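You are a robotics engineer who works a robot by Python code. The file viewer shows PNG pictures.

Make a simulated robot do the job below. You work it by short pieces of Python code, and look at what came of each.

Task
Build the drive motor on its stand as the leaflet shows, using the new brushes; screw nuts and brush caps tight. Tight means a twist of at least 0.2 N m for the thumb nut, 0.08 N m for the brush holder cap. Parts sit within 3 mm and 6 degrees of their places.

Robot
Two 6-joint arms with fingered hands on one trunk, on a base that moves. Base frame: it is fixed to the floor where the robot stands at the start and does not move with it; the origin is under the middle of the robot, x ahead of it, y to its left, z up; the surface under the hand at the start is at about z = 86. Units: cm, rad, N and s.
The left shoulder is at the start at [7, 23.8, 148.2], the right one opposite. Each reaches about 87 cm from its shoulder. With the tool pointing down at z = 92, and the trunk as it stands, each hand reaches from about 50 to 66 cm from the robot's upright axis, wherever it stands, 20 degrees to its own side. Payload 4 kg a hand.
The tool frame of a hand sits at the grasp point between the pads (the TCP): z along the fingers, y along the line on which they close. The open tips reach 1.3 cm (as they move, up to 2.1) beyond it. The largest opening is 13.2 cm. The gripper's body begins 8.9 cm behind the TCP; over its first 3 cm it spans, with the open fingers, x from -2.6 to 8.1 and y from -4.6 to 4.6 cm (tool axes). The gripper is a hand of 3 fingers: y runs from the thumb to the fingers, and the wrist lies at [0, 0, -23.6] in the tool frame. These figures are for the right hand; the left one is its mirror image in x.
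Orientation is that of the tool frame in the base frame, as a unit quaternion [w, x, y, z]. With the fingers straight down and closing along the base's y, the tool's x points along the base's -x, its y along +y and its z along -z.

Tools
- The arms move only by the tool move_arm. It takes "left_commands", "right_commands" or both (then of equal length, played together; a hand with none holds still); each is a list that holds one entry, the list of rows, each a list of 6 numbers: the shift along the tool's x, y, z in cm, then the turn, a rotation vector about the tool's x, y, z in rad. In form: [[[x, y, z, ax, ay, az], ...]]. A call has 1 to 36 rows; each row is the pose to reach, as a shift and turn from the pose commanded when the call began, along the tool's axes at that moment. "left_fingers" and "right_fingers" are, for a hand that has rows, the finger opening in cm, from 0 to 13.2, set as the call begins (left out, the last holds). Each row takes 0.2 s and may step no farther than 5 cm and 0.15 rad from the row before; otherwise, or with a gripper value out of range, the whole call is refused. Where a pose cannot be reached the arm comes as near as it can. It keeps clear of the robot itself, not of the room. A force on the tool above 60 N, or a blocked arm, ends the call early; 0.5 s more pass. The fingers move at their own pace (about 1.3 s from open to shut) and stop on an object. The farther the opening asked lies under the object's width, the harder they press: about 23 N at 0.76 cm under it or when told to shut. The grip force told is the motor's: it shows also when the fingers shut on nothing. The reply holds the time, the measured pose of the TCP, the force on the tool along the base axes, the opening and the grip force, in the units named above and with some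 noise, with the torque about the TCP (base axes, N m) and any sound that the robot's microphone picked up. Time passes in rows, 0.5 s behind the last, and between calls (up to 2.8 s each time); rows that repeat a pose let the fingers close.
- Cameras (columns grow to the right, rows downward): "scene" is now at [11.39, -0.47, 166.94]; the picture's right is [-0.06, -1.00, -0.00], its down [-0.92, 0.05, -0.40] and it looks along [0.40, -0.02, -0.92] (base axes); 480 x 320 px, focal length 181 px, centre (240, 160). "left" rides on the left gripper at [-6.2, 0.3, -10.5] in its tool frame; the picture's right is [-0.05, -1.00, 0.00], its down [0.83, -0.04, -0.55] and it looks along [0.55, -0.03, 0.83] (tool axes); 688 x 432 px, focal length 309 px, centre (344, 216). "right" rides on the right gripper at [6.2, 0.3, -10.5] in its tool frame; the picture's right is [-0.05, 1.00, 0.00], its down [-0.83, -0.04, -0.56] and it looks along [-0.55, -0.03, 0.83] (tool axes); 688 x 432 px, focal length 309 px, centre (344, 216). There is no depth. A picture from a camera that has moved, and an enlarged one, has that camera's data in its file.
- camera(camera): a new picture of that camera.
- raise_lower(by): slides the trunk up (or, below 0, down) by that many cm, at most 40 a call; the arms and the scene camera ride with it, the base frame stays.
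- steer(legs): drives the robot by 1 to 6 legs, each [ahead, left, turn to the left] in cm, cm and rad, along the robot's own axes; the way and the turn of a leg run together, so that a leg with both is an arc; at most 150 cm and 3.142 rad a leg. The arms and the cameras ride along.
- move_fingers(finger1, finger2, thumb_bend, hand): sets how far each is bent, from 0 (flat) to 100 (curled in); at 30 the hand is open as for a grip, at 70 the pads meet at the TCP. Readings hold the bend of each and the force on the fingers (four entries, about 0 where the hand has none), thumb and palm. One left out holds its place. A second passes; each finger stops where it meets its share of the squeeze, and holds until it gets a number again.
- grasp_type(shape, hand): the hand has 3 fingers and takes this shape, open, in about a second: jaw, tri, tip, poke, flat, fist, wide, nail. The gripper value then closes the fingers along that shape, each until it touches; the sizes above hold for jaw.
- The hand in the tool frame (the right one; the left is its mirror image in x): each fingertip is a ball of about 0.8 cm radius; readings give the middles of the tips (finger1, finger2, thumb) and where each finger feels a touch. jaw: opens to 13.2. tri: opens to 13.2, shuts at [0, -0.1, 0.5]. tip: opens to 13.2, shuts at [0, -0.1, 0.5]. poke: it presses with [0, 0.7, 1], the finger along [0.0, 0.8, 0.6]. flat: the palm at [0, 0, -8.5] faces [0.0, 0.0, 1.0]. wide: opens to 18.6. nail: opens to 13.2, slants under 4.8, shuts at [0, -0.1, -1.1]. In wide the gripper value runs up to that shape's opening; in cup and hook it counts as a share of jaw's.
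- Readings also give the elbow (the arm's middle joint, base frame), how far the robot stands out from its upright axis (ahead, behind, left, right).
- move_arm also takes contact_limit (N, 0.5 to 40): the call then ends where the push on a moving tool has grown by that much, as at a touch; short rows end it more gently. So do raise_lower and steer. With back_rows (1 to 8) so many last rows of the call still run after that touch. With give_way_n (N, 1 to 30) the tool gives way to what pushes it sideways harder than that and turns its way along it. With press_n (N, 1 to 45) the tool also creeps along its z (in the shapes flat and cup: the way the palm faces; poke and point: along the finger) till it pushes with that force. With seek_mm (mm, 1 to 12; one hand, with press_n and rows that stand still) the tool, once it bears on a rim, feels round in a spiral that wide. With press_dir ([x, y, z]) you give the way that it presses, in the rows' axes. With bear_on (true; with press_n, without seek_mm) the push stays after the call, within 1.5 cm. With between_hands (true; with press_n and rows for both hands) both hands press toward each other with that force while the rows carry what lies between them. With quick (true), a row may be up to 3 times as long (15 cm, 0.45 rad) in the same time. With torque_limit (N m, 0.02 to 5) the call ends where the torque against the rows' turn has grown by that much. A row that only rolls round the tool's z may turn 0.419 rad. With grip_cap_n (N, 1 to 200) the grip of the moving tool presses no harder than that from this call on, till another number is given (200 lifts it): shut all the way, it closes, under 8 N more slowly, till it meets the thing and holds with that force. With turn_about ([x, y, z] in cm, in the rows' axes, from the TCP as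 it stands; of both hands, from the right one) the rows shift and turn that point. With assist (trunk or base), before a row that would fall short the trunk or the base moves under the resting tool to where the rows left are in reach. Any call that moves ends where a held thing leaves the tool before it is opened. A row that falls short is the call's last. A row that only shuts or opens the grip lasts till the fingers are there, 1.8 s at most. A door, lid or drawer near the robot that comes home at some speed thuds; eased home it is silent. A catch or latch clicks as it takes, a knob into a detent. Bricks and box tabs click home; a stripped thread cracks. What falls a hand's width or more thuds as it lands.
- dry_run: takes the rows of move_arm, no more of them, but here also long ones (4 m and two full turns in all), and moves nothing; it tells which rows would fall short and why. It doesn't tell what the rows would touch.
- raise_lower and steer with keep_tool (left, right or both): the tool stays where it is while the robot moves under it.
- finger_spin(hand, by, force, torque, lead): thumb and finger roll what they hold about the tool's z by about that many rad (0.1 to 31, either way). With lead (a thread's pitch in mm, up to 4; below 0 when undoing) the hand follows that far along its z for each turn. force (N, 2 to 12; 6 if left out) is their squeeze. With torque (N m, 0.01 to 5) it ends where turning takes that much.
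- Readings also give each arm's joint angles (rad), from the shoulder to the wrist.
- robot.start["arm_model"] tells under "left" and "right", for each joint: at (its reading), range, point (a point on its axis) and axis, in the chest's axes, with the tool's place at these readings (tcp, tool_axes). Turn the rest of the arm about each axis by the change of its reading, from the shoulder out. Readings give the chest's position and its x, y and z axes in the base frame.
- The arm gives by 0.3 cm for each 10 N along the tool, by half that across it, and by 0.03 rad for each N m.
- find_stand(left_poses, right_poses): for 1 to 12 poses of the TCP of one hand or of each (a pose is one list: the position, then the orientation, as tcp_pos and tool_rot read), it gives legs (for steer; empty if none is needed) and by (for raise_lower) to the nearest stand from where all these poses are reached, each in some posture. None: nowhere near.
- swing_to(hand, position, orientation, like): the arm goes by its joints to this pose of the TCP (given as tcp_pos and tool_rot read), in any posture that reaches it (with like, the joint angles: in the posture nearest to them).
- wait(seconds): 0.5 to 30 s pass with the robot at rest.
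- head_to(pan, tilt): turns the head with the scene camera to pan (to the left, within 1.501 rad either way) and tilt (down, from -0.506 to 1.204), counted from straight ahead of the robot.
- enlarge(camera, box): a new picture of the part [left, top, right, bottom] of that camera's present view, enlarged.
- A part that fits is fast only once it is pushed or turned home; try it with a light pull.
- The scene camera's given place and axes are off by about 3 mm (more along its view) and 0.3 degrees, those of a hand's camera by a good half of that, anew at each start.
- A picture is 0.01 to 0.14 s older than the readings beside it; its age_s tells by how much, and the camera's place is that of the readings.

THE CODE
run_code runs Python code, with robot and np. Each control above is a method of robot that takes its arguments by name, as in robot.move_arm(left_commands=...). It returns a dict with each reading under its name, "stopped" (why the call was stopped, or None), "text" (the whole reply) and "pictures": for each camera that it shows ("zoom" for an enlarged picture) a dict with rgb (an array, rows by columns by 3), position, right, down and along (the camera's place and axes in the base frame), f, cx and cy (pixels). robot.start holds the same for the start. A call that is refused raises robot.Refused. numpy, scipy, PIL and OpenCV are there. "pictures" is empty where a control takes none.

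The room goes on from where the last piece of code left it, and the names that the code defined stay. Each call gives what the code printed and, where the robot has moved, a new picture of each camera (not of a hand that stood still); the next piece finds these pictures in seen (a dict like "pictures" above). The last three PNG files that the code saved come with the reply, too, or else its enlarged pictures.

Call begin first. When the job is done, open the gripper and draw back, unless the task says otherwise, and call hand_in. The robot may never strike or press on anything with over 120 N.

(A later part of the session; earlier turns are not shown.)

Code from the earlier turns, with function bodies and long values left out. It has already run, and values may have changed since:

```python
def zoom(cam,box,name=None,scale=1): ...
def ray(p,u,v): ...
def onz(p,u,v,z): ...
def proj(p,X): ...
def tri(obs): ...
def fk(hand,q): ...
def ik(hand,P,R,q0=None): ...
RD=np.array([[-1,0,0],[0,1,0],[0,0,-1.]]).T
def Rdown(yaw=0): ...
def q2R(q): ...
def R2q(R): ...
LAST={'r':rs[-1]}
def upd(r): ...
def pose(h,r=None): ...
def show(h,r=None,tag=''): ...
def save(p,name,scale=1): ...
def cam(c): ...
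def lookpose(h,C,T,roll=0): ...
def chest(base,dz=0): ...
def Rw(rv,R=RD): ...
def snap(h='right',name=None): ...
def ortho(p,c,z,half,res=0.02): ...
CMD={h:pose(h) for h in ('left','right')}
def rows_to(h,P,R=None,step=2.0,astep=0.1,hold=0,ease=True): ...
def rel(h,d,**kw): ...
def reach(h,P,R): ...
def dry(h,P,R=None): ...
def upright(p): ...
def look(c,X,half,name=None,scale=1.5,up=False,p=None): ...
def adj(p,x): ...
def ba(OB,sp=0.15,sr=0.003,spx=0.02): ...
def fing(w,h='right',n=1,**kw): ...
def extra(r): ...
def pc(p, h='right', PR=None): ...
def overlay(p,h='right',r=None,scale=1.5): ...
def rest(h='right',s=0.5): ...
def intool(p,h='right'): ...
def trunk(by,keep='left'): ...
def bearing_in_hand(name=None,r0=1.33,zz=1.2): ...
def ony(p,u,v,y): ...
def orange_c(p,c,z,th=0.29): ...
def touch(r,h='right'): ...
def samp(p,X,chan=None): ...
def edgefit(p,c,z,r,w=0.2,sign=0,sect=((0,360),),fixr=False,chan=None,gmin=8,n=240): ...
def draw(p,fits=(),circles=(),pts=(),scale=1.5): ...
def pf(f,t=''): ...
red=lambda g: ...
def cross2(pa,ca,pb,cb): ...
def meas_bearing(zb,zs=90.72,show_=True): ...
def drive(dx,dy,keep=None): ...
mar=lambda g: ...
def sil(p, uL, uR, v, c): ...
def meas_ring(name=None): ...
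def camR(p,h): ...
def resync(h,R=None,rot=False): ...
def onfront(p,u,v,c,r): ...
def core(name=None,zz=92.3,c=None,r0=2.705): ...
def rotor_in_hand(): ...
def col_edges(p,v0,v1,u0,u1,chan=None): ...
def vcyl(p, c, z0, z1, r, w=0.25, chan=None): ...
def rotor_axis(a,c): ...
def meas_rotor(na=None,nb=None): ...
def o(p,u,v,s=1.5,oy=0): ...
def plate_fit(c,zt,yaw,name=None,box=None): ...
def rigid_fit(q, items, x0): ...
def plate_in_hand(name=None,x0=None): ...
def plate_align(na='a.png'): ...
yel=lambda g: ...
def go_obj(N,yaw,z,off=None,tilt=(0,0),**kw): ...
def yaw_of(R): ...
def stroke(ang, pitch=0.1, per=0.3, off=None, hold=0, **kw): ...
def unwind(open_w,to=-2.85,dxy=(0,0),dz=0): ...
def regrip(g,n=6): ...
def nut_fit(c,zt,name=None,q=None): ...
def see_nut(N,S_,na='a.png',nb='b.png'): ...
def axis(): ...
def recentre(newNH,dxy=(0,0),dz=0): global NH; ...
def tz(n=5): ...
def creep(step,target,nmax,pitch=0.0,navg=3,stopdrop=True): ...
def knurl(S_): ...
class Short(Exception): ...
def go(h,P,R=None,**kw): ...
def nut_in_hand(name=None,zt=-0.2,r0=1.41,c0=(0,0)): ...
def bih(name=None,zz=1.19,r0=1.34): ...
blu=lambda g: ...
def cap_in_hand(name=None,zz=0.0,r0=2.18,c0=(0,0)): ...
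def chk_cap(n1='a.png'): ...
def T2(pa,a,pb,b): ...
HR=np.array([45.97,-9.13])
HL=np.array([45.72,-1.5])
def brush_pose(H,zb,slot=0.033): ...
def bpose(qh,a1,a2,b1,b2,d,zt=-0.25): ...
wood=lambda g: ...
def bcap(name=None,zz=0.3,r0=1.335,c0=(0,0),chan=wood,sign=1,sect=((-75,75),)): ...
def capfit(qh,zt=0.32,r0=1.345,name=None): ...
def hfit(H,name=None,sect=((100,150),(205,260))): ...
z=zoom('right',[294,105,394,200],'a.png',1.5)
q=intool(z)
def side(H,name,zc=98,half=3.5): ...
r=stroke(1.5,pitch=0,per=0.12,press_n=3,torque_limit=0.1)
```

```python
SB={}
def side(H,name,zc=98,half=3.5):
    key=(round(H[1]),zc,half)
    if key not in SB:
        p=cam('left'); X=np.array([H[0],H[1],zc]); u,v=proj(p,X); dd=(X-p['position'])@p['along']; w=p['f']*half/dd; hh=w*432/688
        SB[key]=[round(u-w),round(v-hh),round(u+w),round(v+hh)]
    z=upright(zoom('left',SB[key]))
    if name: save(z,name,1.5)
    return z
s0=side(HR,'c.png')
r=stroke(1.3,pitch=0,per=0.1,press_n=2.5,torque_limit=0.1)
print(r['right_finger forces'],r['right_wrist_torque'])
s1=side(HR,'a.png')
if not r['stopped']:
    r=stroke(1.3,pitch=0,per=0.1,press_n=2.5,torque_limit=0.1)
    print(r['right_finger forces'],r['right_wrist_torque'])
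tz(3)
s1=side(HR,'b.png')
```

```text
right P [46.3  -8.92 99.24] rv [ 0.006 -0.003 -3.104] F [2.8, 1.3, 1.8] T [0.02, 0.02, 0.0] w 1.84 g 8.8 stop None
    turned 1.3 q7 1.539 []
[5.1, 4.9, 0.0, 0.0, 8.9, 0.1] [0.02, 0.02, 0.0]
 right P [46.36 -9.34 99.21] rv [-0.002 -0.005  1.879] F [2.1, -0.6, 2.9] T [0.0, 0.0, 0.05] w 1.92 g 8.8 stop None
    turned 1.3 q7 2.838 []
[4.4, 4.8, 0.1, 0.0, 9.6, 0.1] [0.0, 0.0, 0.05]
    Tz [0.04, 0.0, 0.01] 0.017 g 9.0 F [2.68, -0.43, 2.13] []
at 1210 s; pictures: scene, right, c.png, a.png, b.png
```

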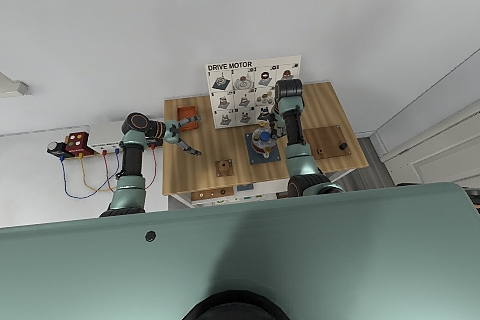

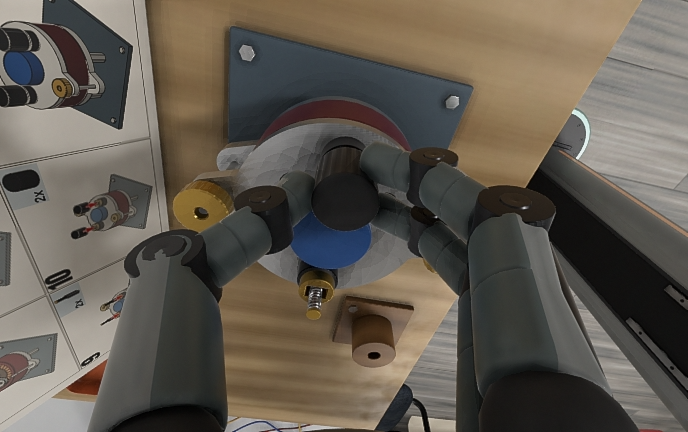

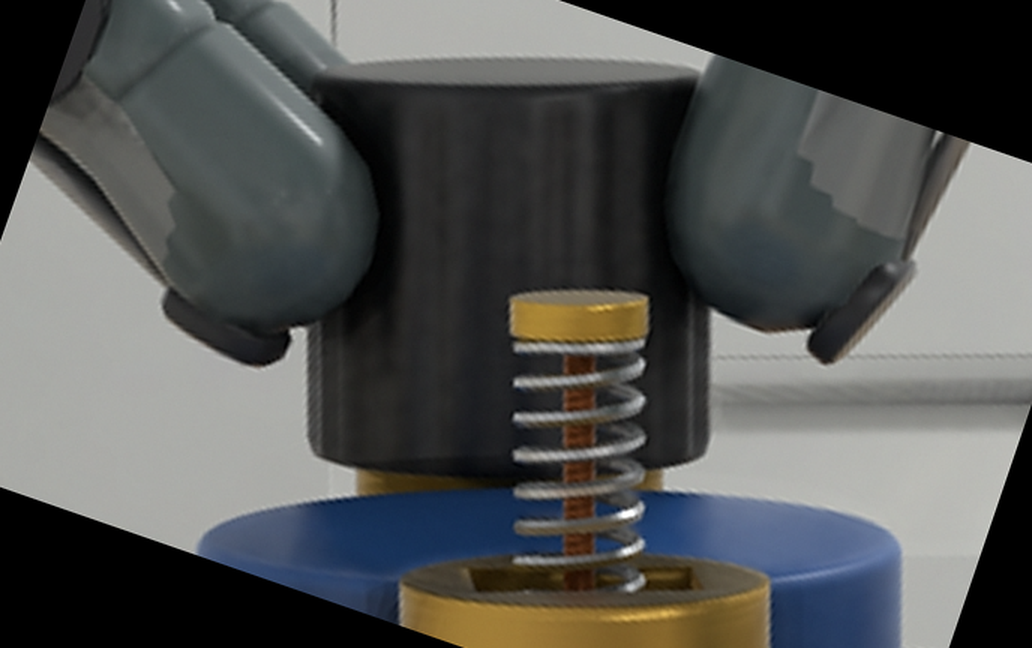

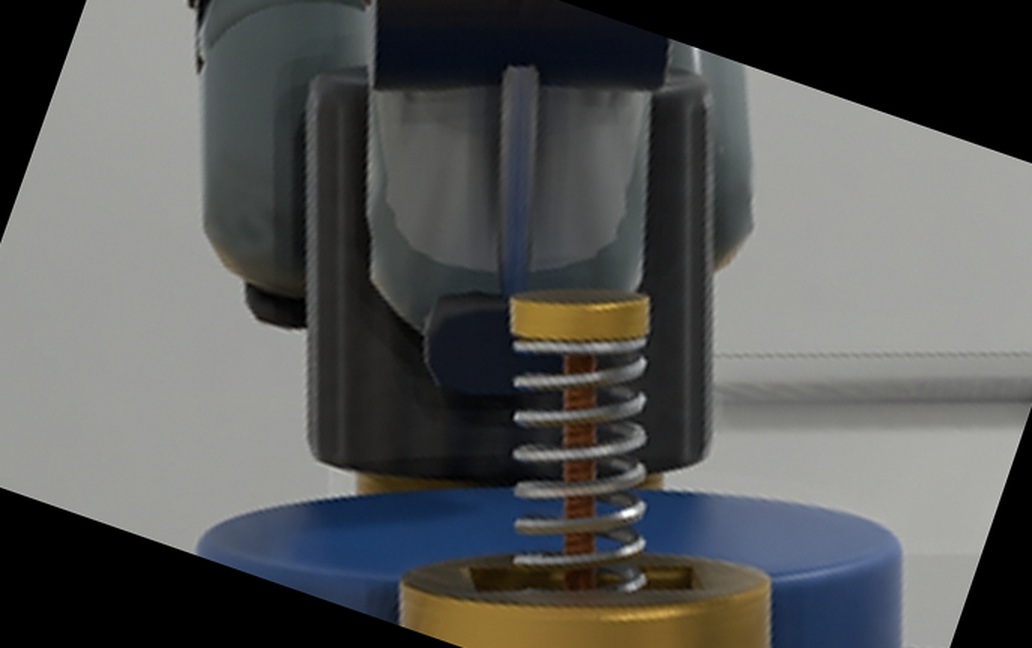

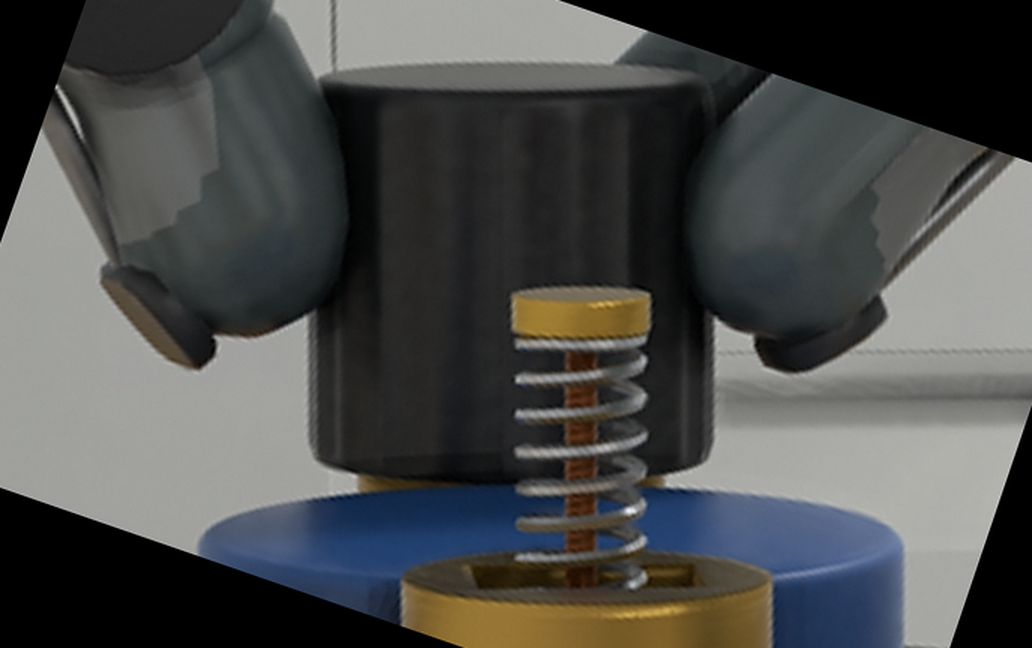

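```python
def ctop(name=None,zt=0.3,r0=1.325,c0=(0.03,0.08)):
    z=zoom('right',[284,135,404,245]); q=intool(z)
    f=edgefit(q,c0,zt,r0,0.3,1,sect=((-95,95),),gmin=6)
    f=edgefit(q,f['c'],zt,f['r'],0.06,1,sect=((-95,95),),gmin=6)
    o_=q['position']; X=o_+(np.r_[f['c'],zt]-o_)*r0/f['r']
    print('cap top',X,'raw',f['c'],round(f['r'],3),f['n'],f['N'])
    if name: save(draw(q,[f]),name)
    return X,f
fing(3.0,n=3)
upd(robot.wait(seconds=0.5))
X,f=ctop('a.png')
unwind(3.0,to=-2.8)
upd(robot.wait(seconds=0.5))
X,f=ctop('b.png')
s1=side(HR,'c.png')
```

```text
w 3.0 -> 2.96 g 0.0 tips [[1.2, 2.32, 0.45], [-1.23, 2.25, 0.42], [0.09, -2.42, 0.39]] ff [0.0, 0.0, 0.0, 0.0, 0.0, 0.0] F [0.9, -0.19, 0.83] None []
cap top [-0.067 -0.028  0.502] raw [ 0.057 -0.034] 1.351 127 127
  w 3.0 -> 2.97 g 0.0 tips [[1.2, 2.32, 0.45], [-1.23, 2.25, 0.42], [-0.02, -2.28, 0.37]] ff [0.0, 0.0, 0.1, 0.0, 0.1, 0.0] F [0.08, 0.15, -0.05] None []
 right P [46.27 -9.25 99.06] rv [0.   0.   1.24] F [0.0, -0.1, 0.6] T [0.0, -0.02, 0.03] w 2.98 g 0.1 stop None
    turned -5.63 q7 -2.805 []
cap top [ 0.123 -0.014  0.299] raw [ 0.122 -0.014] 1.325 127 127
at 1217 s; pictures: scene, right, a.png, b.png, c.png
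```

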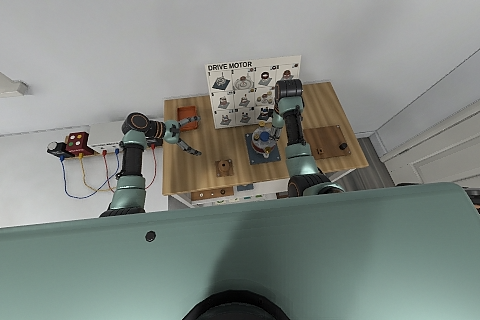

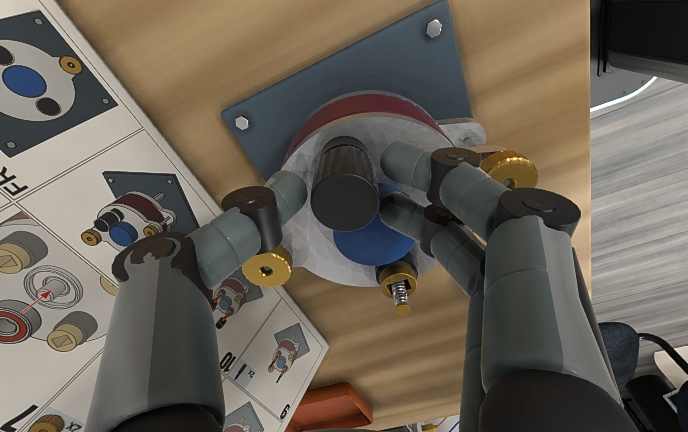

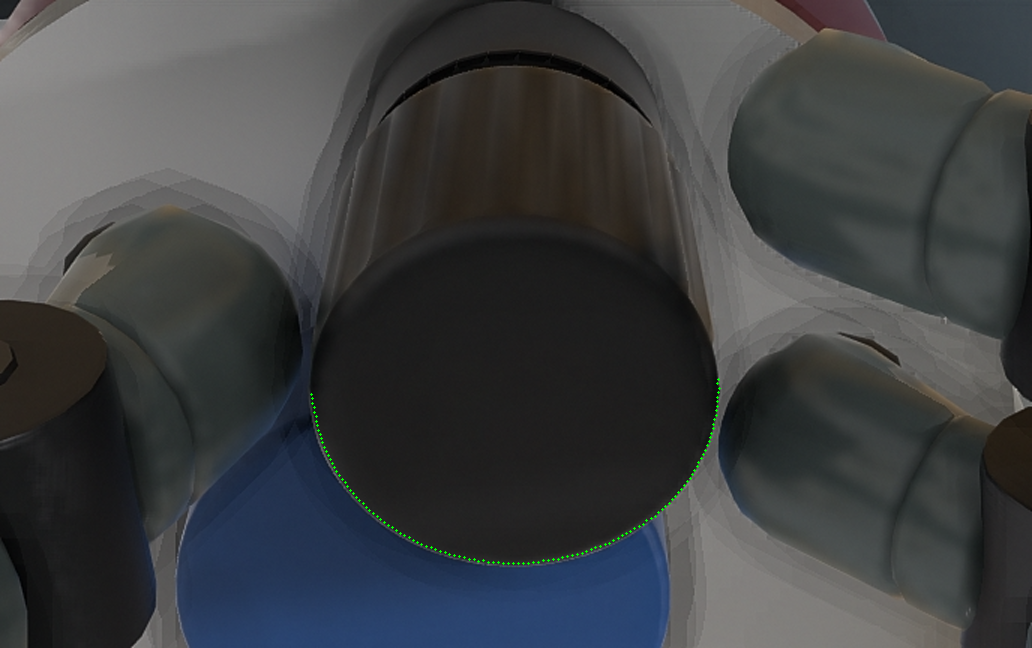

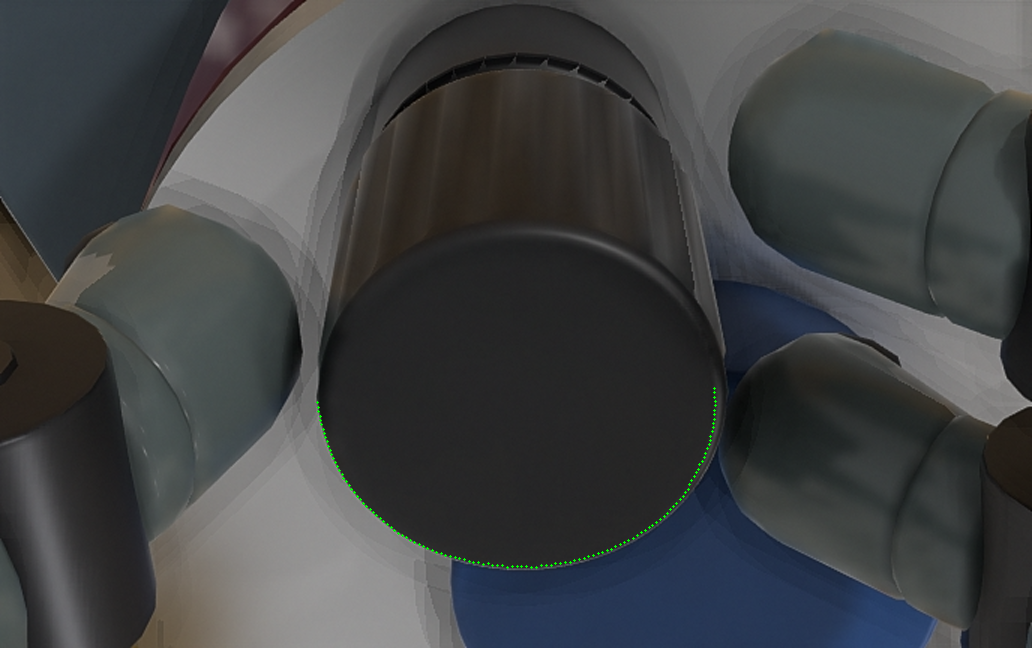

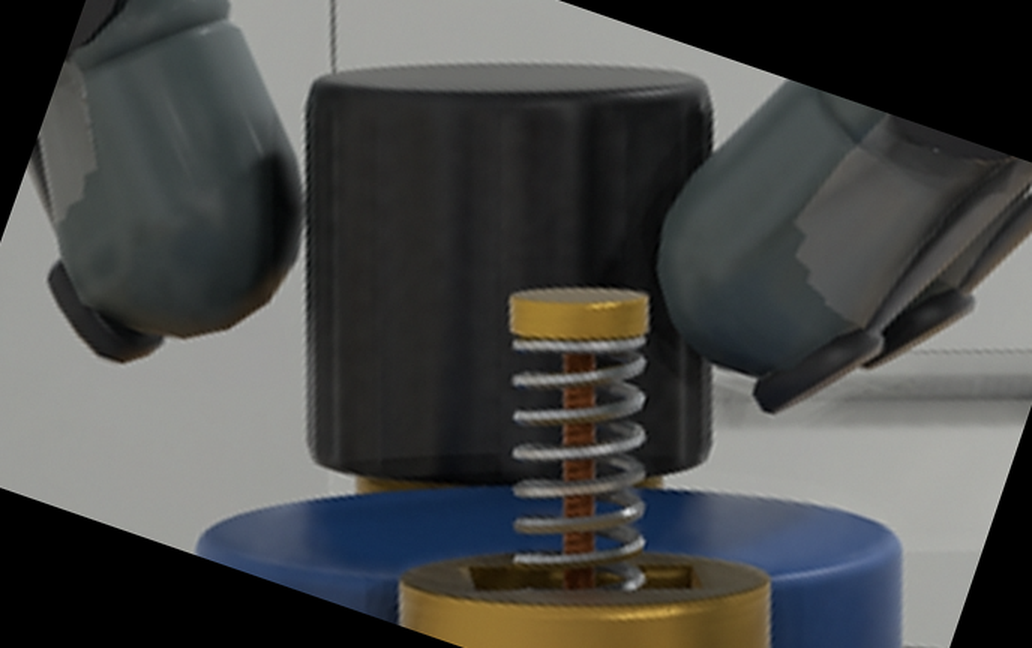

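```python
B=CMD['right'][1]@RD.T
rel('right',B@np.array([0.02,-0.07,0]),step=0.1,quiet=True)
NH=np.array([0.04,0.08,0])
regrip(10,n=6)
for k in range(2):
    r=stroke(2.8,pitch=0.14,per=0.12,torque_limit=0.075)
    print(r['right_finger forces'],r['right_wrist_torque'])
    if r['stopped']: break
tz(3)
s1=side(HR,'b.png')
```

```text
w 0 -> 1.78 g 8.8 tips [[1.27, 1.69, 0.47], [-1.26, 1.8, 0.61], [0.0, -1.82, 0.43]] ff [4.0, 4.3, 0.0, 0.0, 9.0, 0.0] F [0.66, 0.03, 0.08] None []
    touch [[0.78, 1.31, 0.5], [-0.78, 1.21, 0.59], [0.03, -1.06, 0.42]]
 right P [46.02 -9.19 98.91] rv [ 0.     0.002 -1.568] F [-4.2, 0.0, 1.3] T [0.03, 0.05, 0.02] w 1.78 g 10.8 stop None
    turned 2.8 q7 0.002 []
[4.2, 4.4, 0.1, 0.0, 11.7, 0.1] [0.03, 0.05, 0.02]
 right P [46.3  -9.03 98.96] rv [ 0.    -0.005  1.916] F [0.4, 2.2, -0.2] T [-0.01, 0.02, -0.02] w 1.76 g 10.1 stop None
    turned 2.8 q7 2.803 []
[4.9, 5.8, 0.0, 0.0, 9.1, 0.0] [-0.01, 0.02, -0.02]
    Tz [0.0, 0.02, 0.02] 0.013 g 10.0 F [-0.23, 2.1, -0.07] []
at 1231 s; pictures: scene, right, b.png
```

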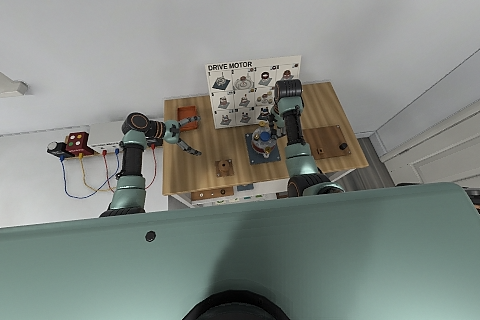

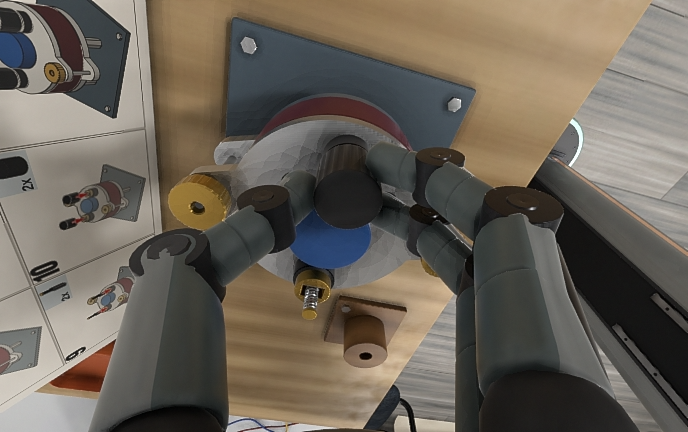

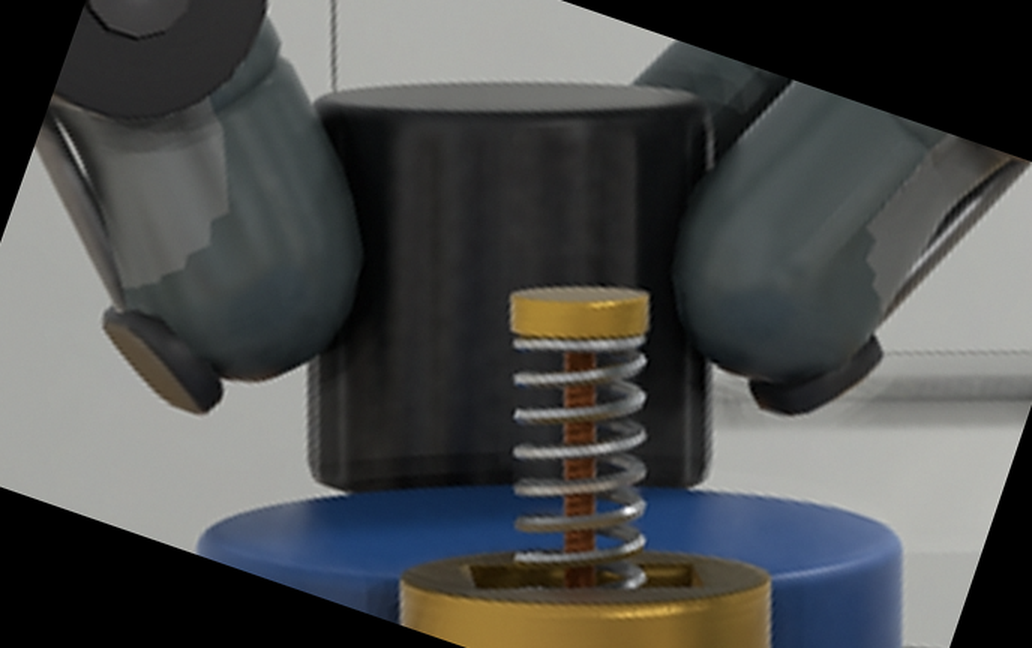

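```python
def cycle(H,g=10,tl=0.075,dz=0.0,nm='b.png'):
    unwind(3.4,to=-2.8,dz=dz)
    upd(robot.wait(seconds=0.5))
    X,f=ctop('a.png',zt=0.45,r0=1.345)
    B=CMD['right'][1]@RD.T
    d=np.r_[f['c']-NH[:2],0]; print('off',d)
    if f['n']>90 and np.linalg.norm(d)<0.5: rel('right',B@d,step=0.1,quiet=True)
    regrip(g,n=7)
    for k in range(2):
        r=stroke(2.8,pitch=0.15,per=0.12,torque_limit=tl)
        print(r['right_finger forces'],r['right_wrist_torque'])
        if r['stopped']: break
    tz(3)
    side(H,nm)
    return r
r=cycle(HR,dz=0.05)
```

```text
w 3.4 -> 3.52 g 0.1 tips [[1.21, 2.53, 0.47], [-1.14, 2.5, 0.52], [-0.05, -2.67, 0.4]] ff [0.1, 0.1, 0.0, 0.0, 0.0, 0.1] F [-0.15, 0.79, 0.01] None []
 right P [46.2  -9.21 99.06] rv [-0.002 -0.002  1.24 ] F [0.1, 0.6, 0.6] T [-0.01, 0.0, 0.0] w 3.52 g 0.1 stop None
    turned -5.6 q7 -2.803 []
cap top [0.134 0.049 0.06 ] raw [-0.1    0.058] 1.296 127 127
off [-0.14  -0.022  0.   ]
  w 0 -> 2.0 g 9.6 tips [[1.2, 1.67, 0.51], [-1.22, 1.83, 0.48], [0.09, -1.81, 0.37]] ff [3.5, 4.4, 0.1, 0.0, 8.2, 0.0] F [-0.07, -0.33, 0.11] None []
    touch [[0.71, 1.24, 0.5], [-0.92, 1.34, 0.45], [0.02, -1.03, 0.39]]
 right P [46.01 -9.04 98.99] rv [ 0.007  0.009 -1.568] F [-2.0, 3.0, 0.0] T [0.01, -0.01, 0.04] w 1.95 g 9.9 stop None
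    turned 2.8 q7 0.005 []
[4.5, 4.5, 0.0, 0.1, 9.7, 0.1] [0.01, -0.01, 0.04]
 right P [46.22 -9.1  98.94] rv [ 0.003 -0.009  2.863] F [0.5, 2.2, 0.1] T [-0.01, 0.03, 0.06] w 1.84 g 9.9 stop stopped in row 17 (right hand): the torque grew by the amount asked; the commanded pose is now the measured one
    turned 1.85 q7 1.859 ['stopped in row 17 (right hand): the torque grew by the amount asked; the commanded pose is now the measured one']
[4.1, 4.4, 0.0, 0.0, 9.2, 0.0] [-0.01, 0.03, 0.06]
    Tz [0.03, 0.04, 0.05] 0.04 g 10.1 F [0.52, 2.46, 0.42] []
at 1251 s; pictures: scene, right, a.png, b.png
```

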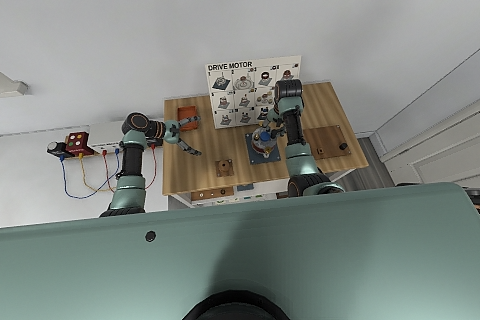

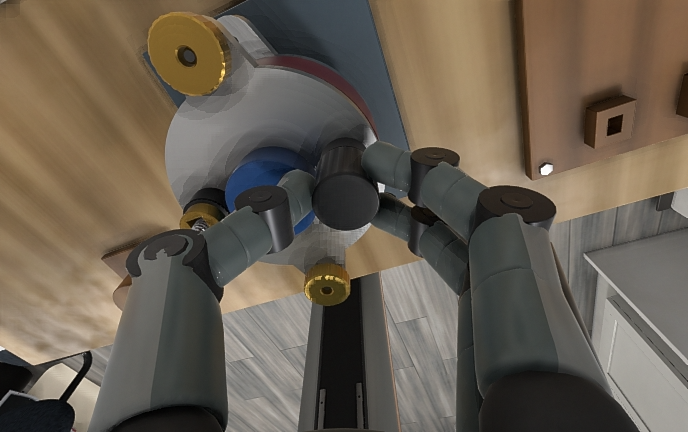

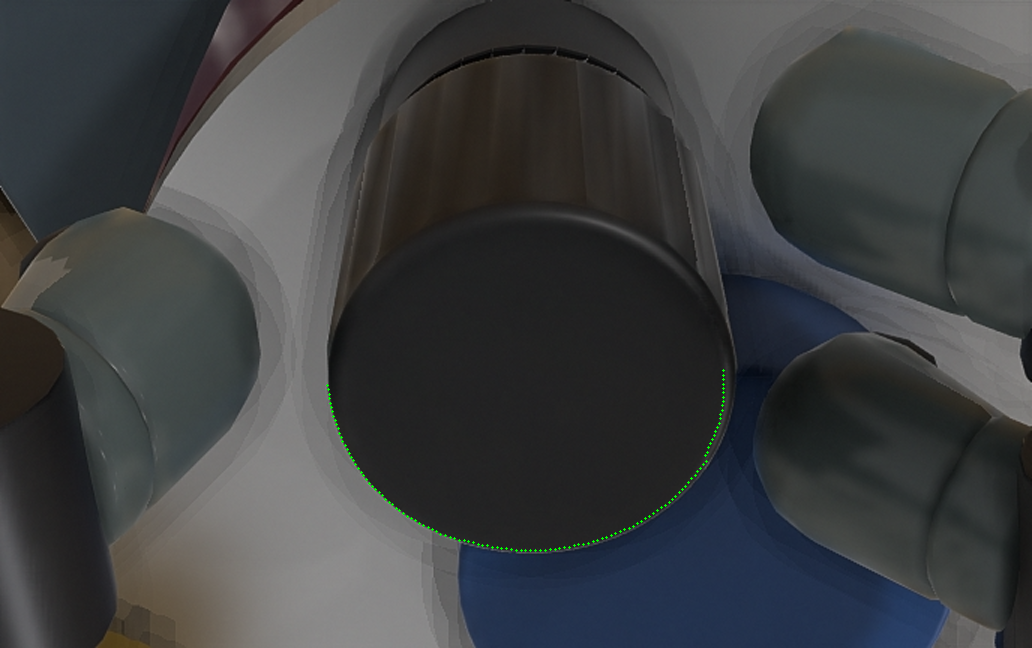

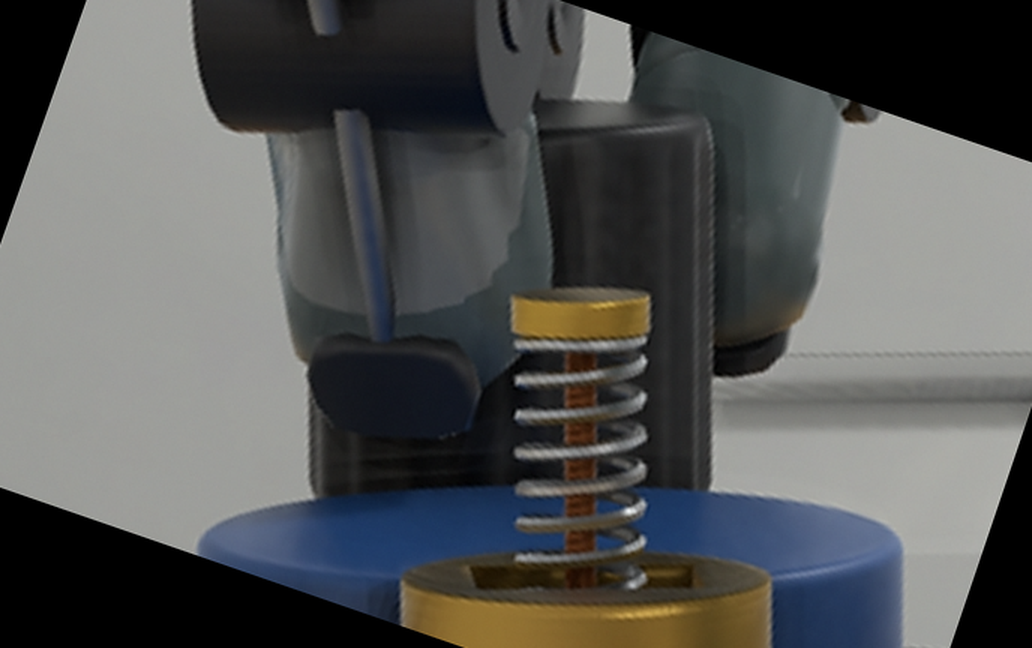

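```python
resync('right',rot=True)
regrip(15,n=5)
h=creep(0.08,0.12,12,pitch=0.15,navg=5)
s1=side(HR,'b.png')
```

```text
resync right [46.224 -9.081 98.94 ] was [46.298 -9.226 99.024] tcp-cam [-0.009 -0.038  0.   ] rot err [ 0.001  0.001 -0.   ] [-0.001 -0.001  0.   ]
  w 0 -> 1.82 g 15.5 tips [[1.22, 1.48, 0.5], [-1.11, 1.65, 0.45], [0.09, -1.81, 0.37]] ff [6.7, 7.0, 0.1, 0.0, 14.4, 0.0] F [0.49, 2.8, 0.08] None []
    touch [[0.68, 1.19, 0.48], [-0.85, 1.21, 0.53], [0.07, -1.19, 0.38]]
0 q7 1.93 Tz [0.13, 0.14, 0.09, 0.11, 0.11] 0.116 g 14.4 F [0.34, 1.86, 0.07] None []
1 q7 2.014 Tz [0.12, 0.15, 0.16, 0.17, 0.12] 0.144 g 14.6 F [0.18, 1.84, -0.09] None []
at 1258 s; pictures: scene, right, b.png
```

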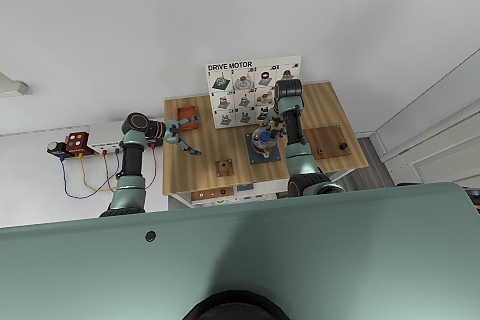

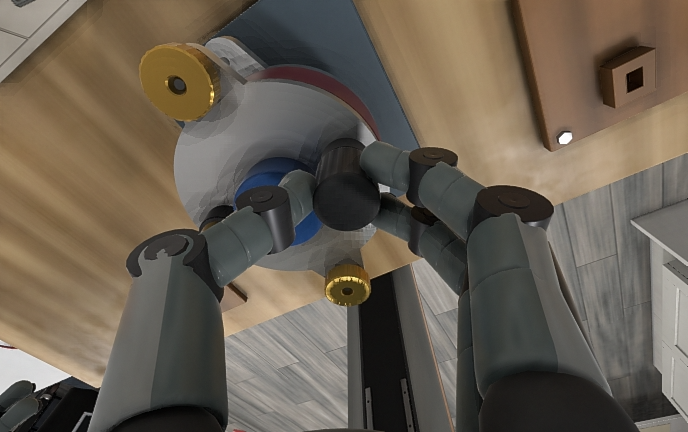

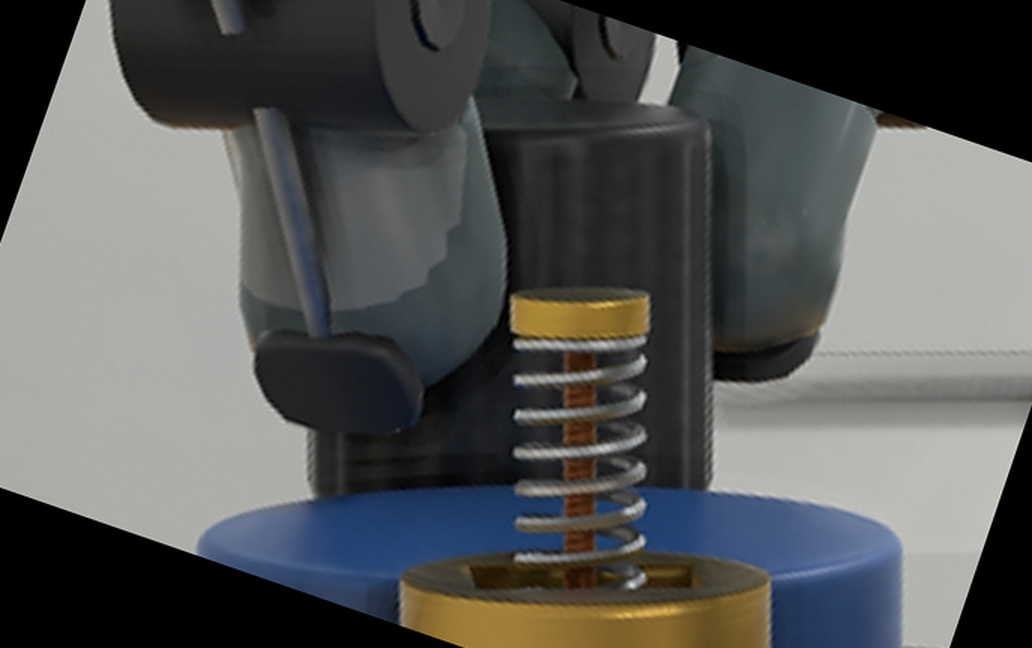

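```python
tz(4)
fing(3.6,n=4)
rel('right',[0,0,3.6],step=0.6)
resync('right')
go('right',[37,-10,102],Rdown(0),step=1.5,astep=0.14)
go('right',[36,-9.5,99.5],Rdown(0),step=1.0)
upd(robot.wait(seconds=0.5))
z=look('right',[46,-8,97.5],4.5,'a.png',up=True)
```

```text
Tz [0.12, 0.15, 0.16, 0.18] 0.153 g 15.0 F [0.25, 2.07, 0.16] []
  w 3.6 -> 3.54 g 0.0 tips [[1.22, 2.62, 0.54], [-1.13, 2.62, 0.53], [-0.01, -2.67, 0.41]] ff [0.1, 0.0, 0.0, 0.0, 0.0, 0.0] F [0.12, 0.26, 0.1] None []
 right P [ 46.24  -9.09 102.5 ] rv [ 0.006 -0.006  2.702] F [-0.4, -0.4, 1.5] T [-0.01, -0.01, 0.02] w 3.54 g 0.0 stop None
resync right [ 46.269  -9.17  102.486] was [ 46.234  -9.092 102.536] tcp-cam [-0.037  0.06   0.067] rot err [ 0.001  0.003 -0.001] [ 0.     0.003 -0.003]
 right P [ 41.65  -9.6  102.37] rv [-0.002  0.007 -1.796] F [0.4, -0.2, 0.5] T [0.0, -0.01, 0.0] w 3.54 g 0.0 stop None
 right P [ 37.03  -9.86 102.01] rv [-0.002  0.002 -0.004] F [-0.5, -0.1, 0.0] T [-0.03, -0.03, 0.01] w 3.54 g 0.1 stop None
 right P [35.82 -9.42 99.57] rv [-0.002  0.002 -0.004] F [-0.4, 0.0, -0.1] T [-0.01, 0.0, -0.01] w 3.54 g 0.0 stop None
at 1275 s; pictures: scene, right, a.png
```

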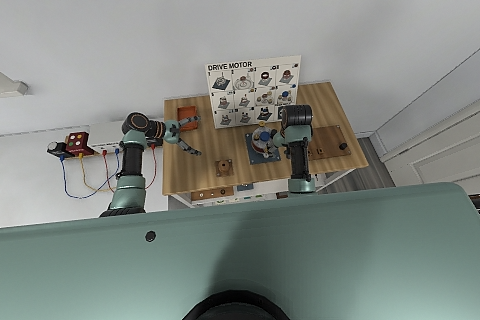

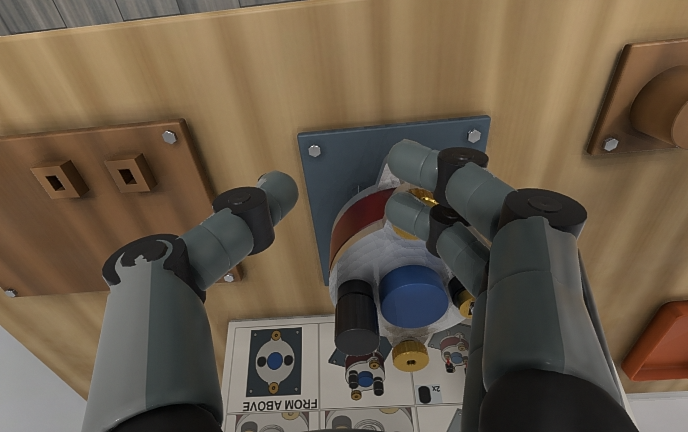

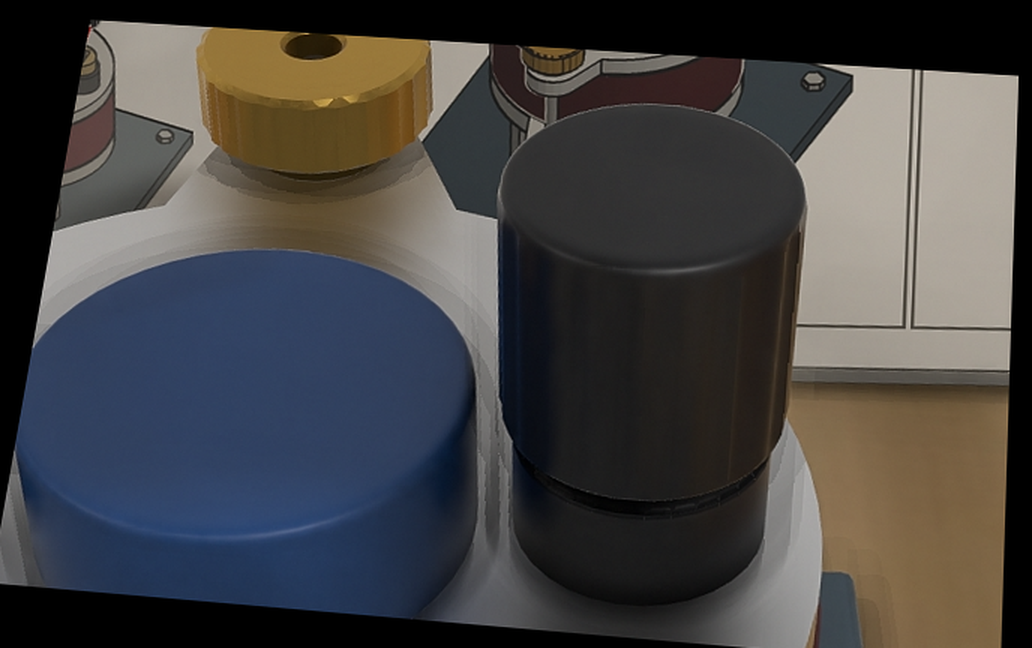

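```python
go('right',[37,-12,102.3],Rdown(0),step=1.0)
go('right',[41,-30,102.3],Rdown(0),step=2)
fing(4.2,n=2)
trunk(-6,'left')
C2=np.array([41.0,-43.8])
print(dry('right',[C2[0],C2[1],89.3],Rdown(0)))
go('right',[C2[0],C2[1],95],Rdown(0),step=1.5)
upd(robot.wait(seconds=0.5)); resync('right')
w2=pc(look('right',[C2[0],C2[1],88.8],4))
b=edgefit(w2,C2,89.85,1.335,0.6,1,chan=wood,sect=((-90,90),)); pf(b,'cap2'); save(draw(w2,[b]),'a.png')
```

```text
right P [ 36.87 -12.   102.27] rv [-0.002  0.002 -0.004] F [0.1, 0.7, -0.3] T [0.02, -0.01, -0.01] w 3.54 g 0.0 stop None
 right P [ 41.06 -29.78 102.38] rv [-0.002  0.002 -0.004] F [0.2, 1.1, 0.0] T [-0.02, -0.02, 0.02] w 3.54 g 0.1 stop None
  w 4.2 -> 4.11 g 0.2 tips [[1.28, 2.88, 0.44], [-1.19, 2.87, 0.55], [0.0, -3.1, 0.44]] ff [0.0, 0.0, 0.0, 0.0, 0.0, 0.0] F [-0.36, 0.12, 0.16] None []
trunk [-85.8, 8.2] [-5.35, 11.02, 141.57] []
   left exp [ 47.003  23.726 100.025] read [47.12 23.79 99.98]
   right exp [ 41.  -30.   96.3] read [ 41.06 -29.9   96.44]
True
 right P [ 40.96 -43.46  94.94] rv [ 0.     0.002 -0.004] F [0.4, 0.6, -0.2] T [-0.02, -0.04, -0.03] w 4.12 g 0.0 stop None
resync right [ 40.96  -43.616  94.976] was [ 41.  -43.8  95. ] tcp-cam [-0.06  -0.027 -0.271] rot err [ 0.     0.    -0.004] [-0.002 -0.    -0.007]
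cap2 (array([ 40.893, -44.21 ]), np.float64(1.332), 89.85, 120, 120, 0.002)
at 1287 s; pictures: scene, right, a.png
```

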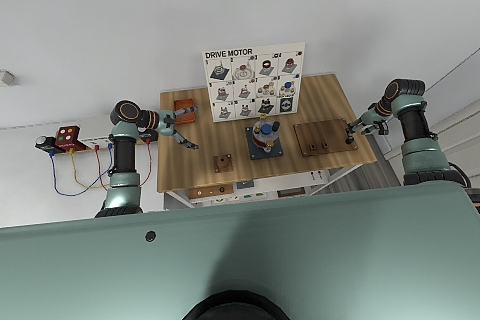

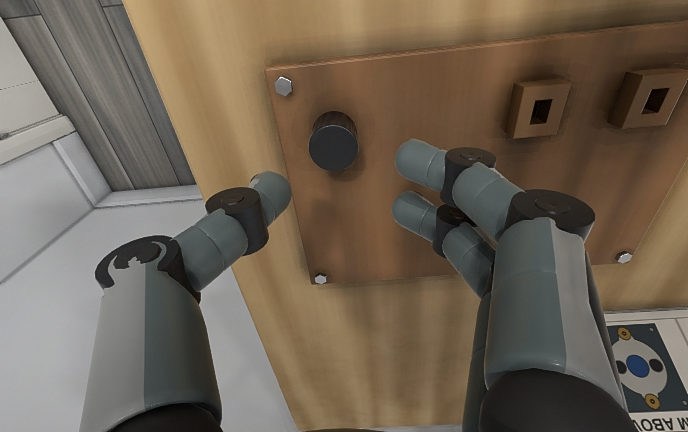

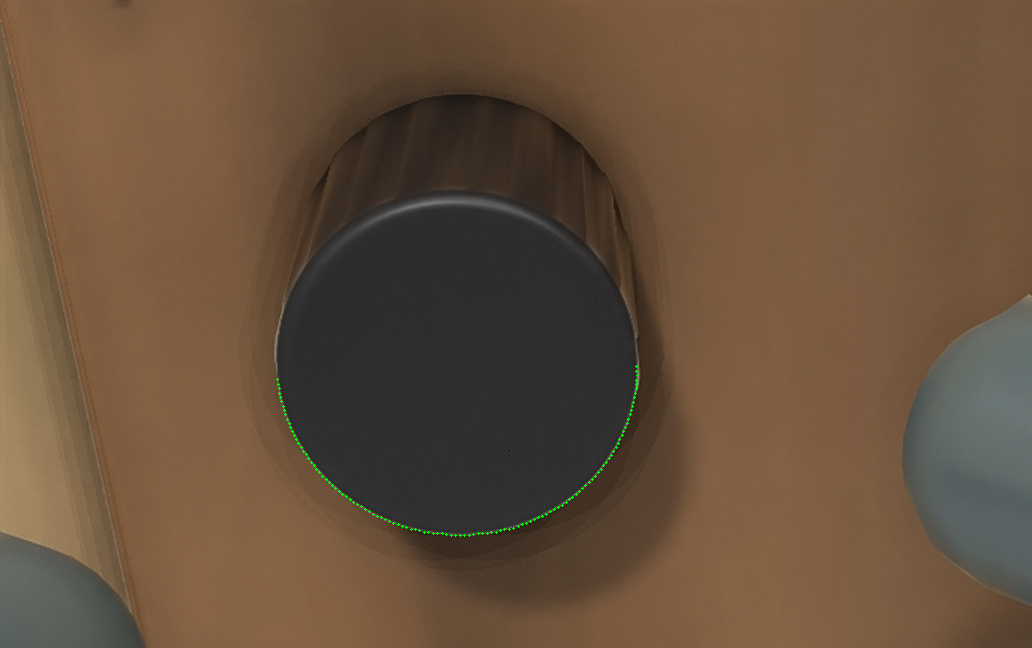

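```python
C2=b['c'].copy()
go('right',[C2[0],C2[1]-0.1,92],step=1.0)
go('right',[C2[0],C2[1]-0.1,89.55],step=0.4,contact_limit=3)
upd(robot.wait(seconds=0.5)); print(pose('right')[0])
X,f,q=bcap('a.png',sect=((-90,90),))
```

```text
right P [ 40.99 -44.32  92.22] rv [ 0.     0.    -0.004] F [-0.1, 0.8, 0.8] T [0.01, -0.01, 0.02] w 4.12 g 0.1 stop None
 right P [ 40.94 -44.24  89.54] rv [ 0.     0.    -0.004] F [-0.5, 0.0, -0.3] T [0.02, 0.01, 0.0] w 4.12 g 0.0 stop None
[ 40.95 -44.24  89.56]
cap [0.029 0.153 0.215] raw [-0.022  0.154] 1.324 120 120
at 1291 s; pictures: scene, right, a.png
```

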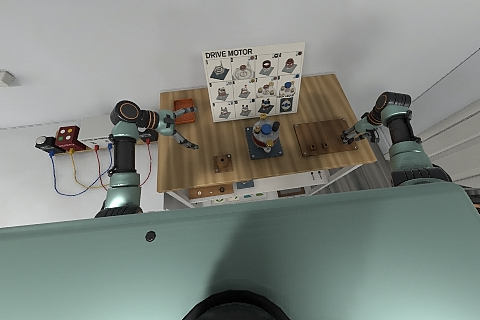

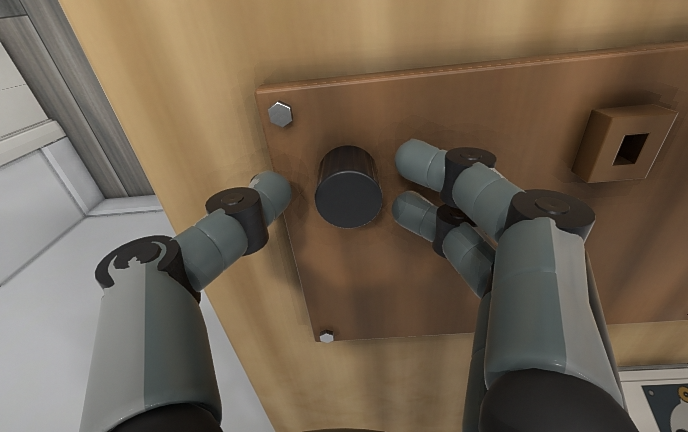

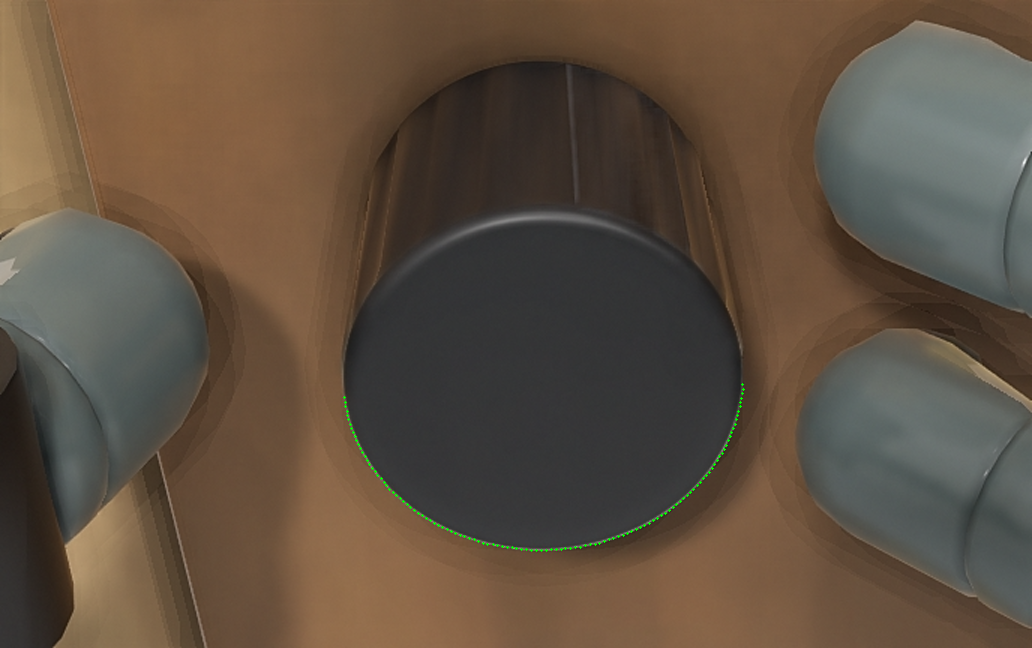

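```python
fing(2.8,n=3,grip_cap_n=9)
r=fing(0,n=8,grip_cap_n=9); print(touch(r))
rel('right',[0,0,2],step=0.4)
upd(robot.wait(seconds=0.5)); print(LAST['r']['right_finger forces'])
X,f,q=bcap(sect=((-40,40),))
go('right',[41,-32,97],Rdown(0),step=1.0)
trunk(6,'left')
drive(0,7.5,keep='left')
print(dry('right',[HL[0],HL[1],102.8],Rdown(0)))
go('right',[41,HL[1]-0.1,102.8],Rdown(0),step=1.5)
go('right',[HL[0],HL[1]-0.1,102.8],Rdown(0),step=1.0)
upd(robot.wait(seconds=0.5)); resync('right')
s1=look('left',[45.7,-1.5,99.5],5,'b.png',up=True)
z=zoom('right',[284,110,404,245],'c.png',1.5); qh=intool(z)
```

```text
w 2.8 -> 2.75 g 0.0 tips [[1.12, 2.22, 0.61], [-1.23, 2.14, 0.53], [0.04, -2.28, 0.45]] ff [0.0, 0.0, 0.1, 0.1, 0.0, 0.0] F [-0.16, 0.06, -0.18] None []
  w 0 -> 1.83 g 9.4 tips [[1.27, 1.62, 0.49], [-1.13, 1.77, 0.46], [0.02, -1.78, 0.4]] ff [4.1, 5.3, 0.0, 0.0, 9.1, 0.0] F [-0.09, 0.09, 0.18] None []
[[0.68, 1.35, 0.45], [-0.89, 1.32, 0.51], [0.04, -1.1, 0.4]]
 right P [ 40.87 -44.37  91.68] rv [-0.002  0.    -0.004] F [0.6, 0.5, 0.5] T [0.01, -0.01, 0.02] w 1.83 g 9.3 stop None
[4.1, 5.4, 0.0, 0.0, 9.1, 0.0]
cap [-0.025  0.108  0.313] raw [-0.017  0.108] 1.337 54 54
 right P [ 41.05 -32.04  97.13] rv [-0.002  0.    -0.004] F [-0.4, -0.8, -0.8] T [-0.04, 0.0, -0.01] w 1.83 g 8.8 stop None
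trunk [-91.8, 2.2] [-5.31, 11.05, 147.05] []
   left exp [ 47.003  23.726 100.025] read [ 47.06  23.79 100.  ]
   right exp [ 41. -32. 103.] read [ 41.06 -32.   103.08]
base [-5.53, 18.52, -0.006] [-5.33, 18.62, 147.22] []
resync left [47.018 23.846 99.948] was [ 47.003  23.726 100.025] tcp-cam [ 0.264  0.128 -0.116] rot err [-0.002  0.004  0.003] [0.001 0.004 0.003]
resync right [ 41.056 -24.285 103.131] was [ 41. -32. 103.] tcp-cam [0.028 0.01  0.078] rot err [ 0.     0.    -0.004] [-0.    -0.001 -0.006]
True
 right P [ 41.05  -1.28 102.7 ] rv [-0.002  0.    -0.004] F [0.2, 0.2, 0.1] T [-0.02, 0.0, 0.02] w 1.88 g 8.7 stop None
 right P [ 45.98  -1.57 102.81] rv [-0.002  0.    -0.006] F [0.1, 0.6, -1.1] T [-0.01, 0.0, -0.01] w 1.82 g 8.7 stop None
resync right [ 45.926  -1.582 102.768] was [ 45.72  -1.6  102.8 ] tcp-cam [0.068 0.044 0.063] rot err [-0.002  0.    -0.006] [-0.001  0.001 -0.006]
at 1316 s; pictures: scene, right, b.png, c.png
```

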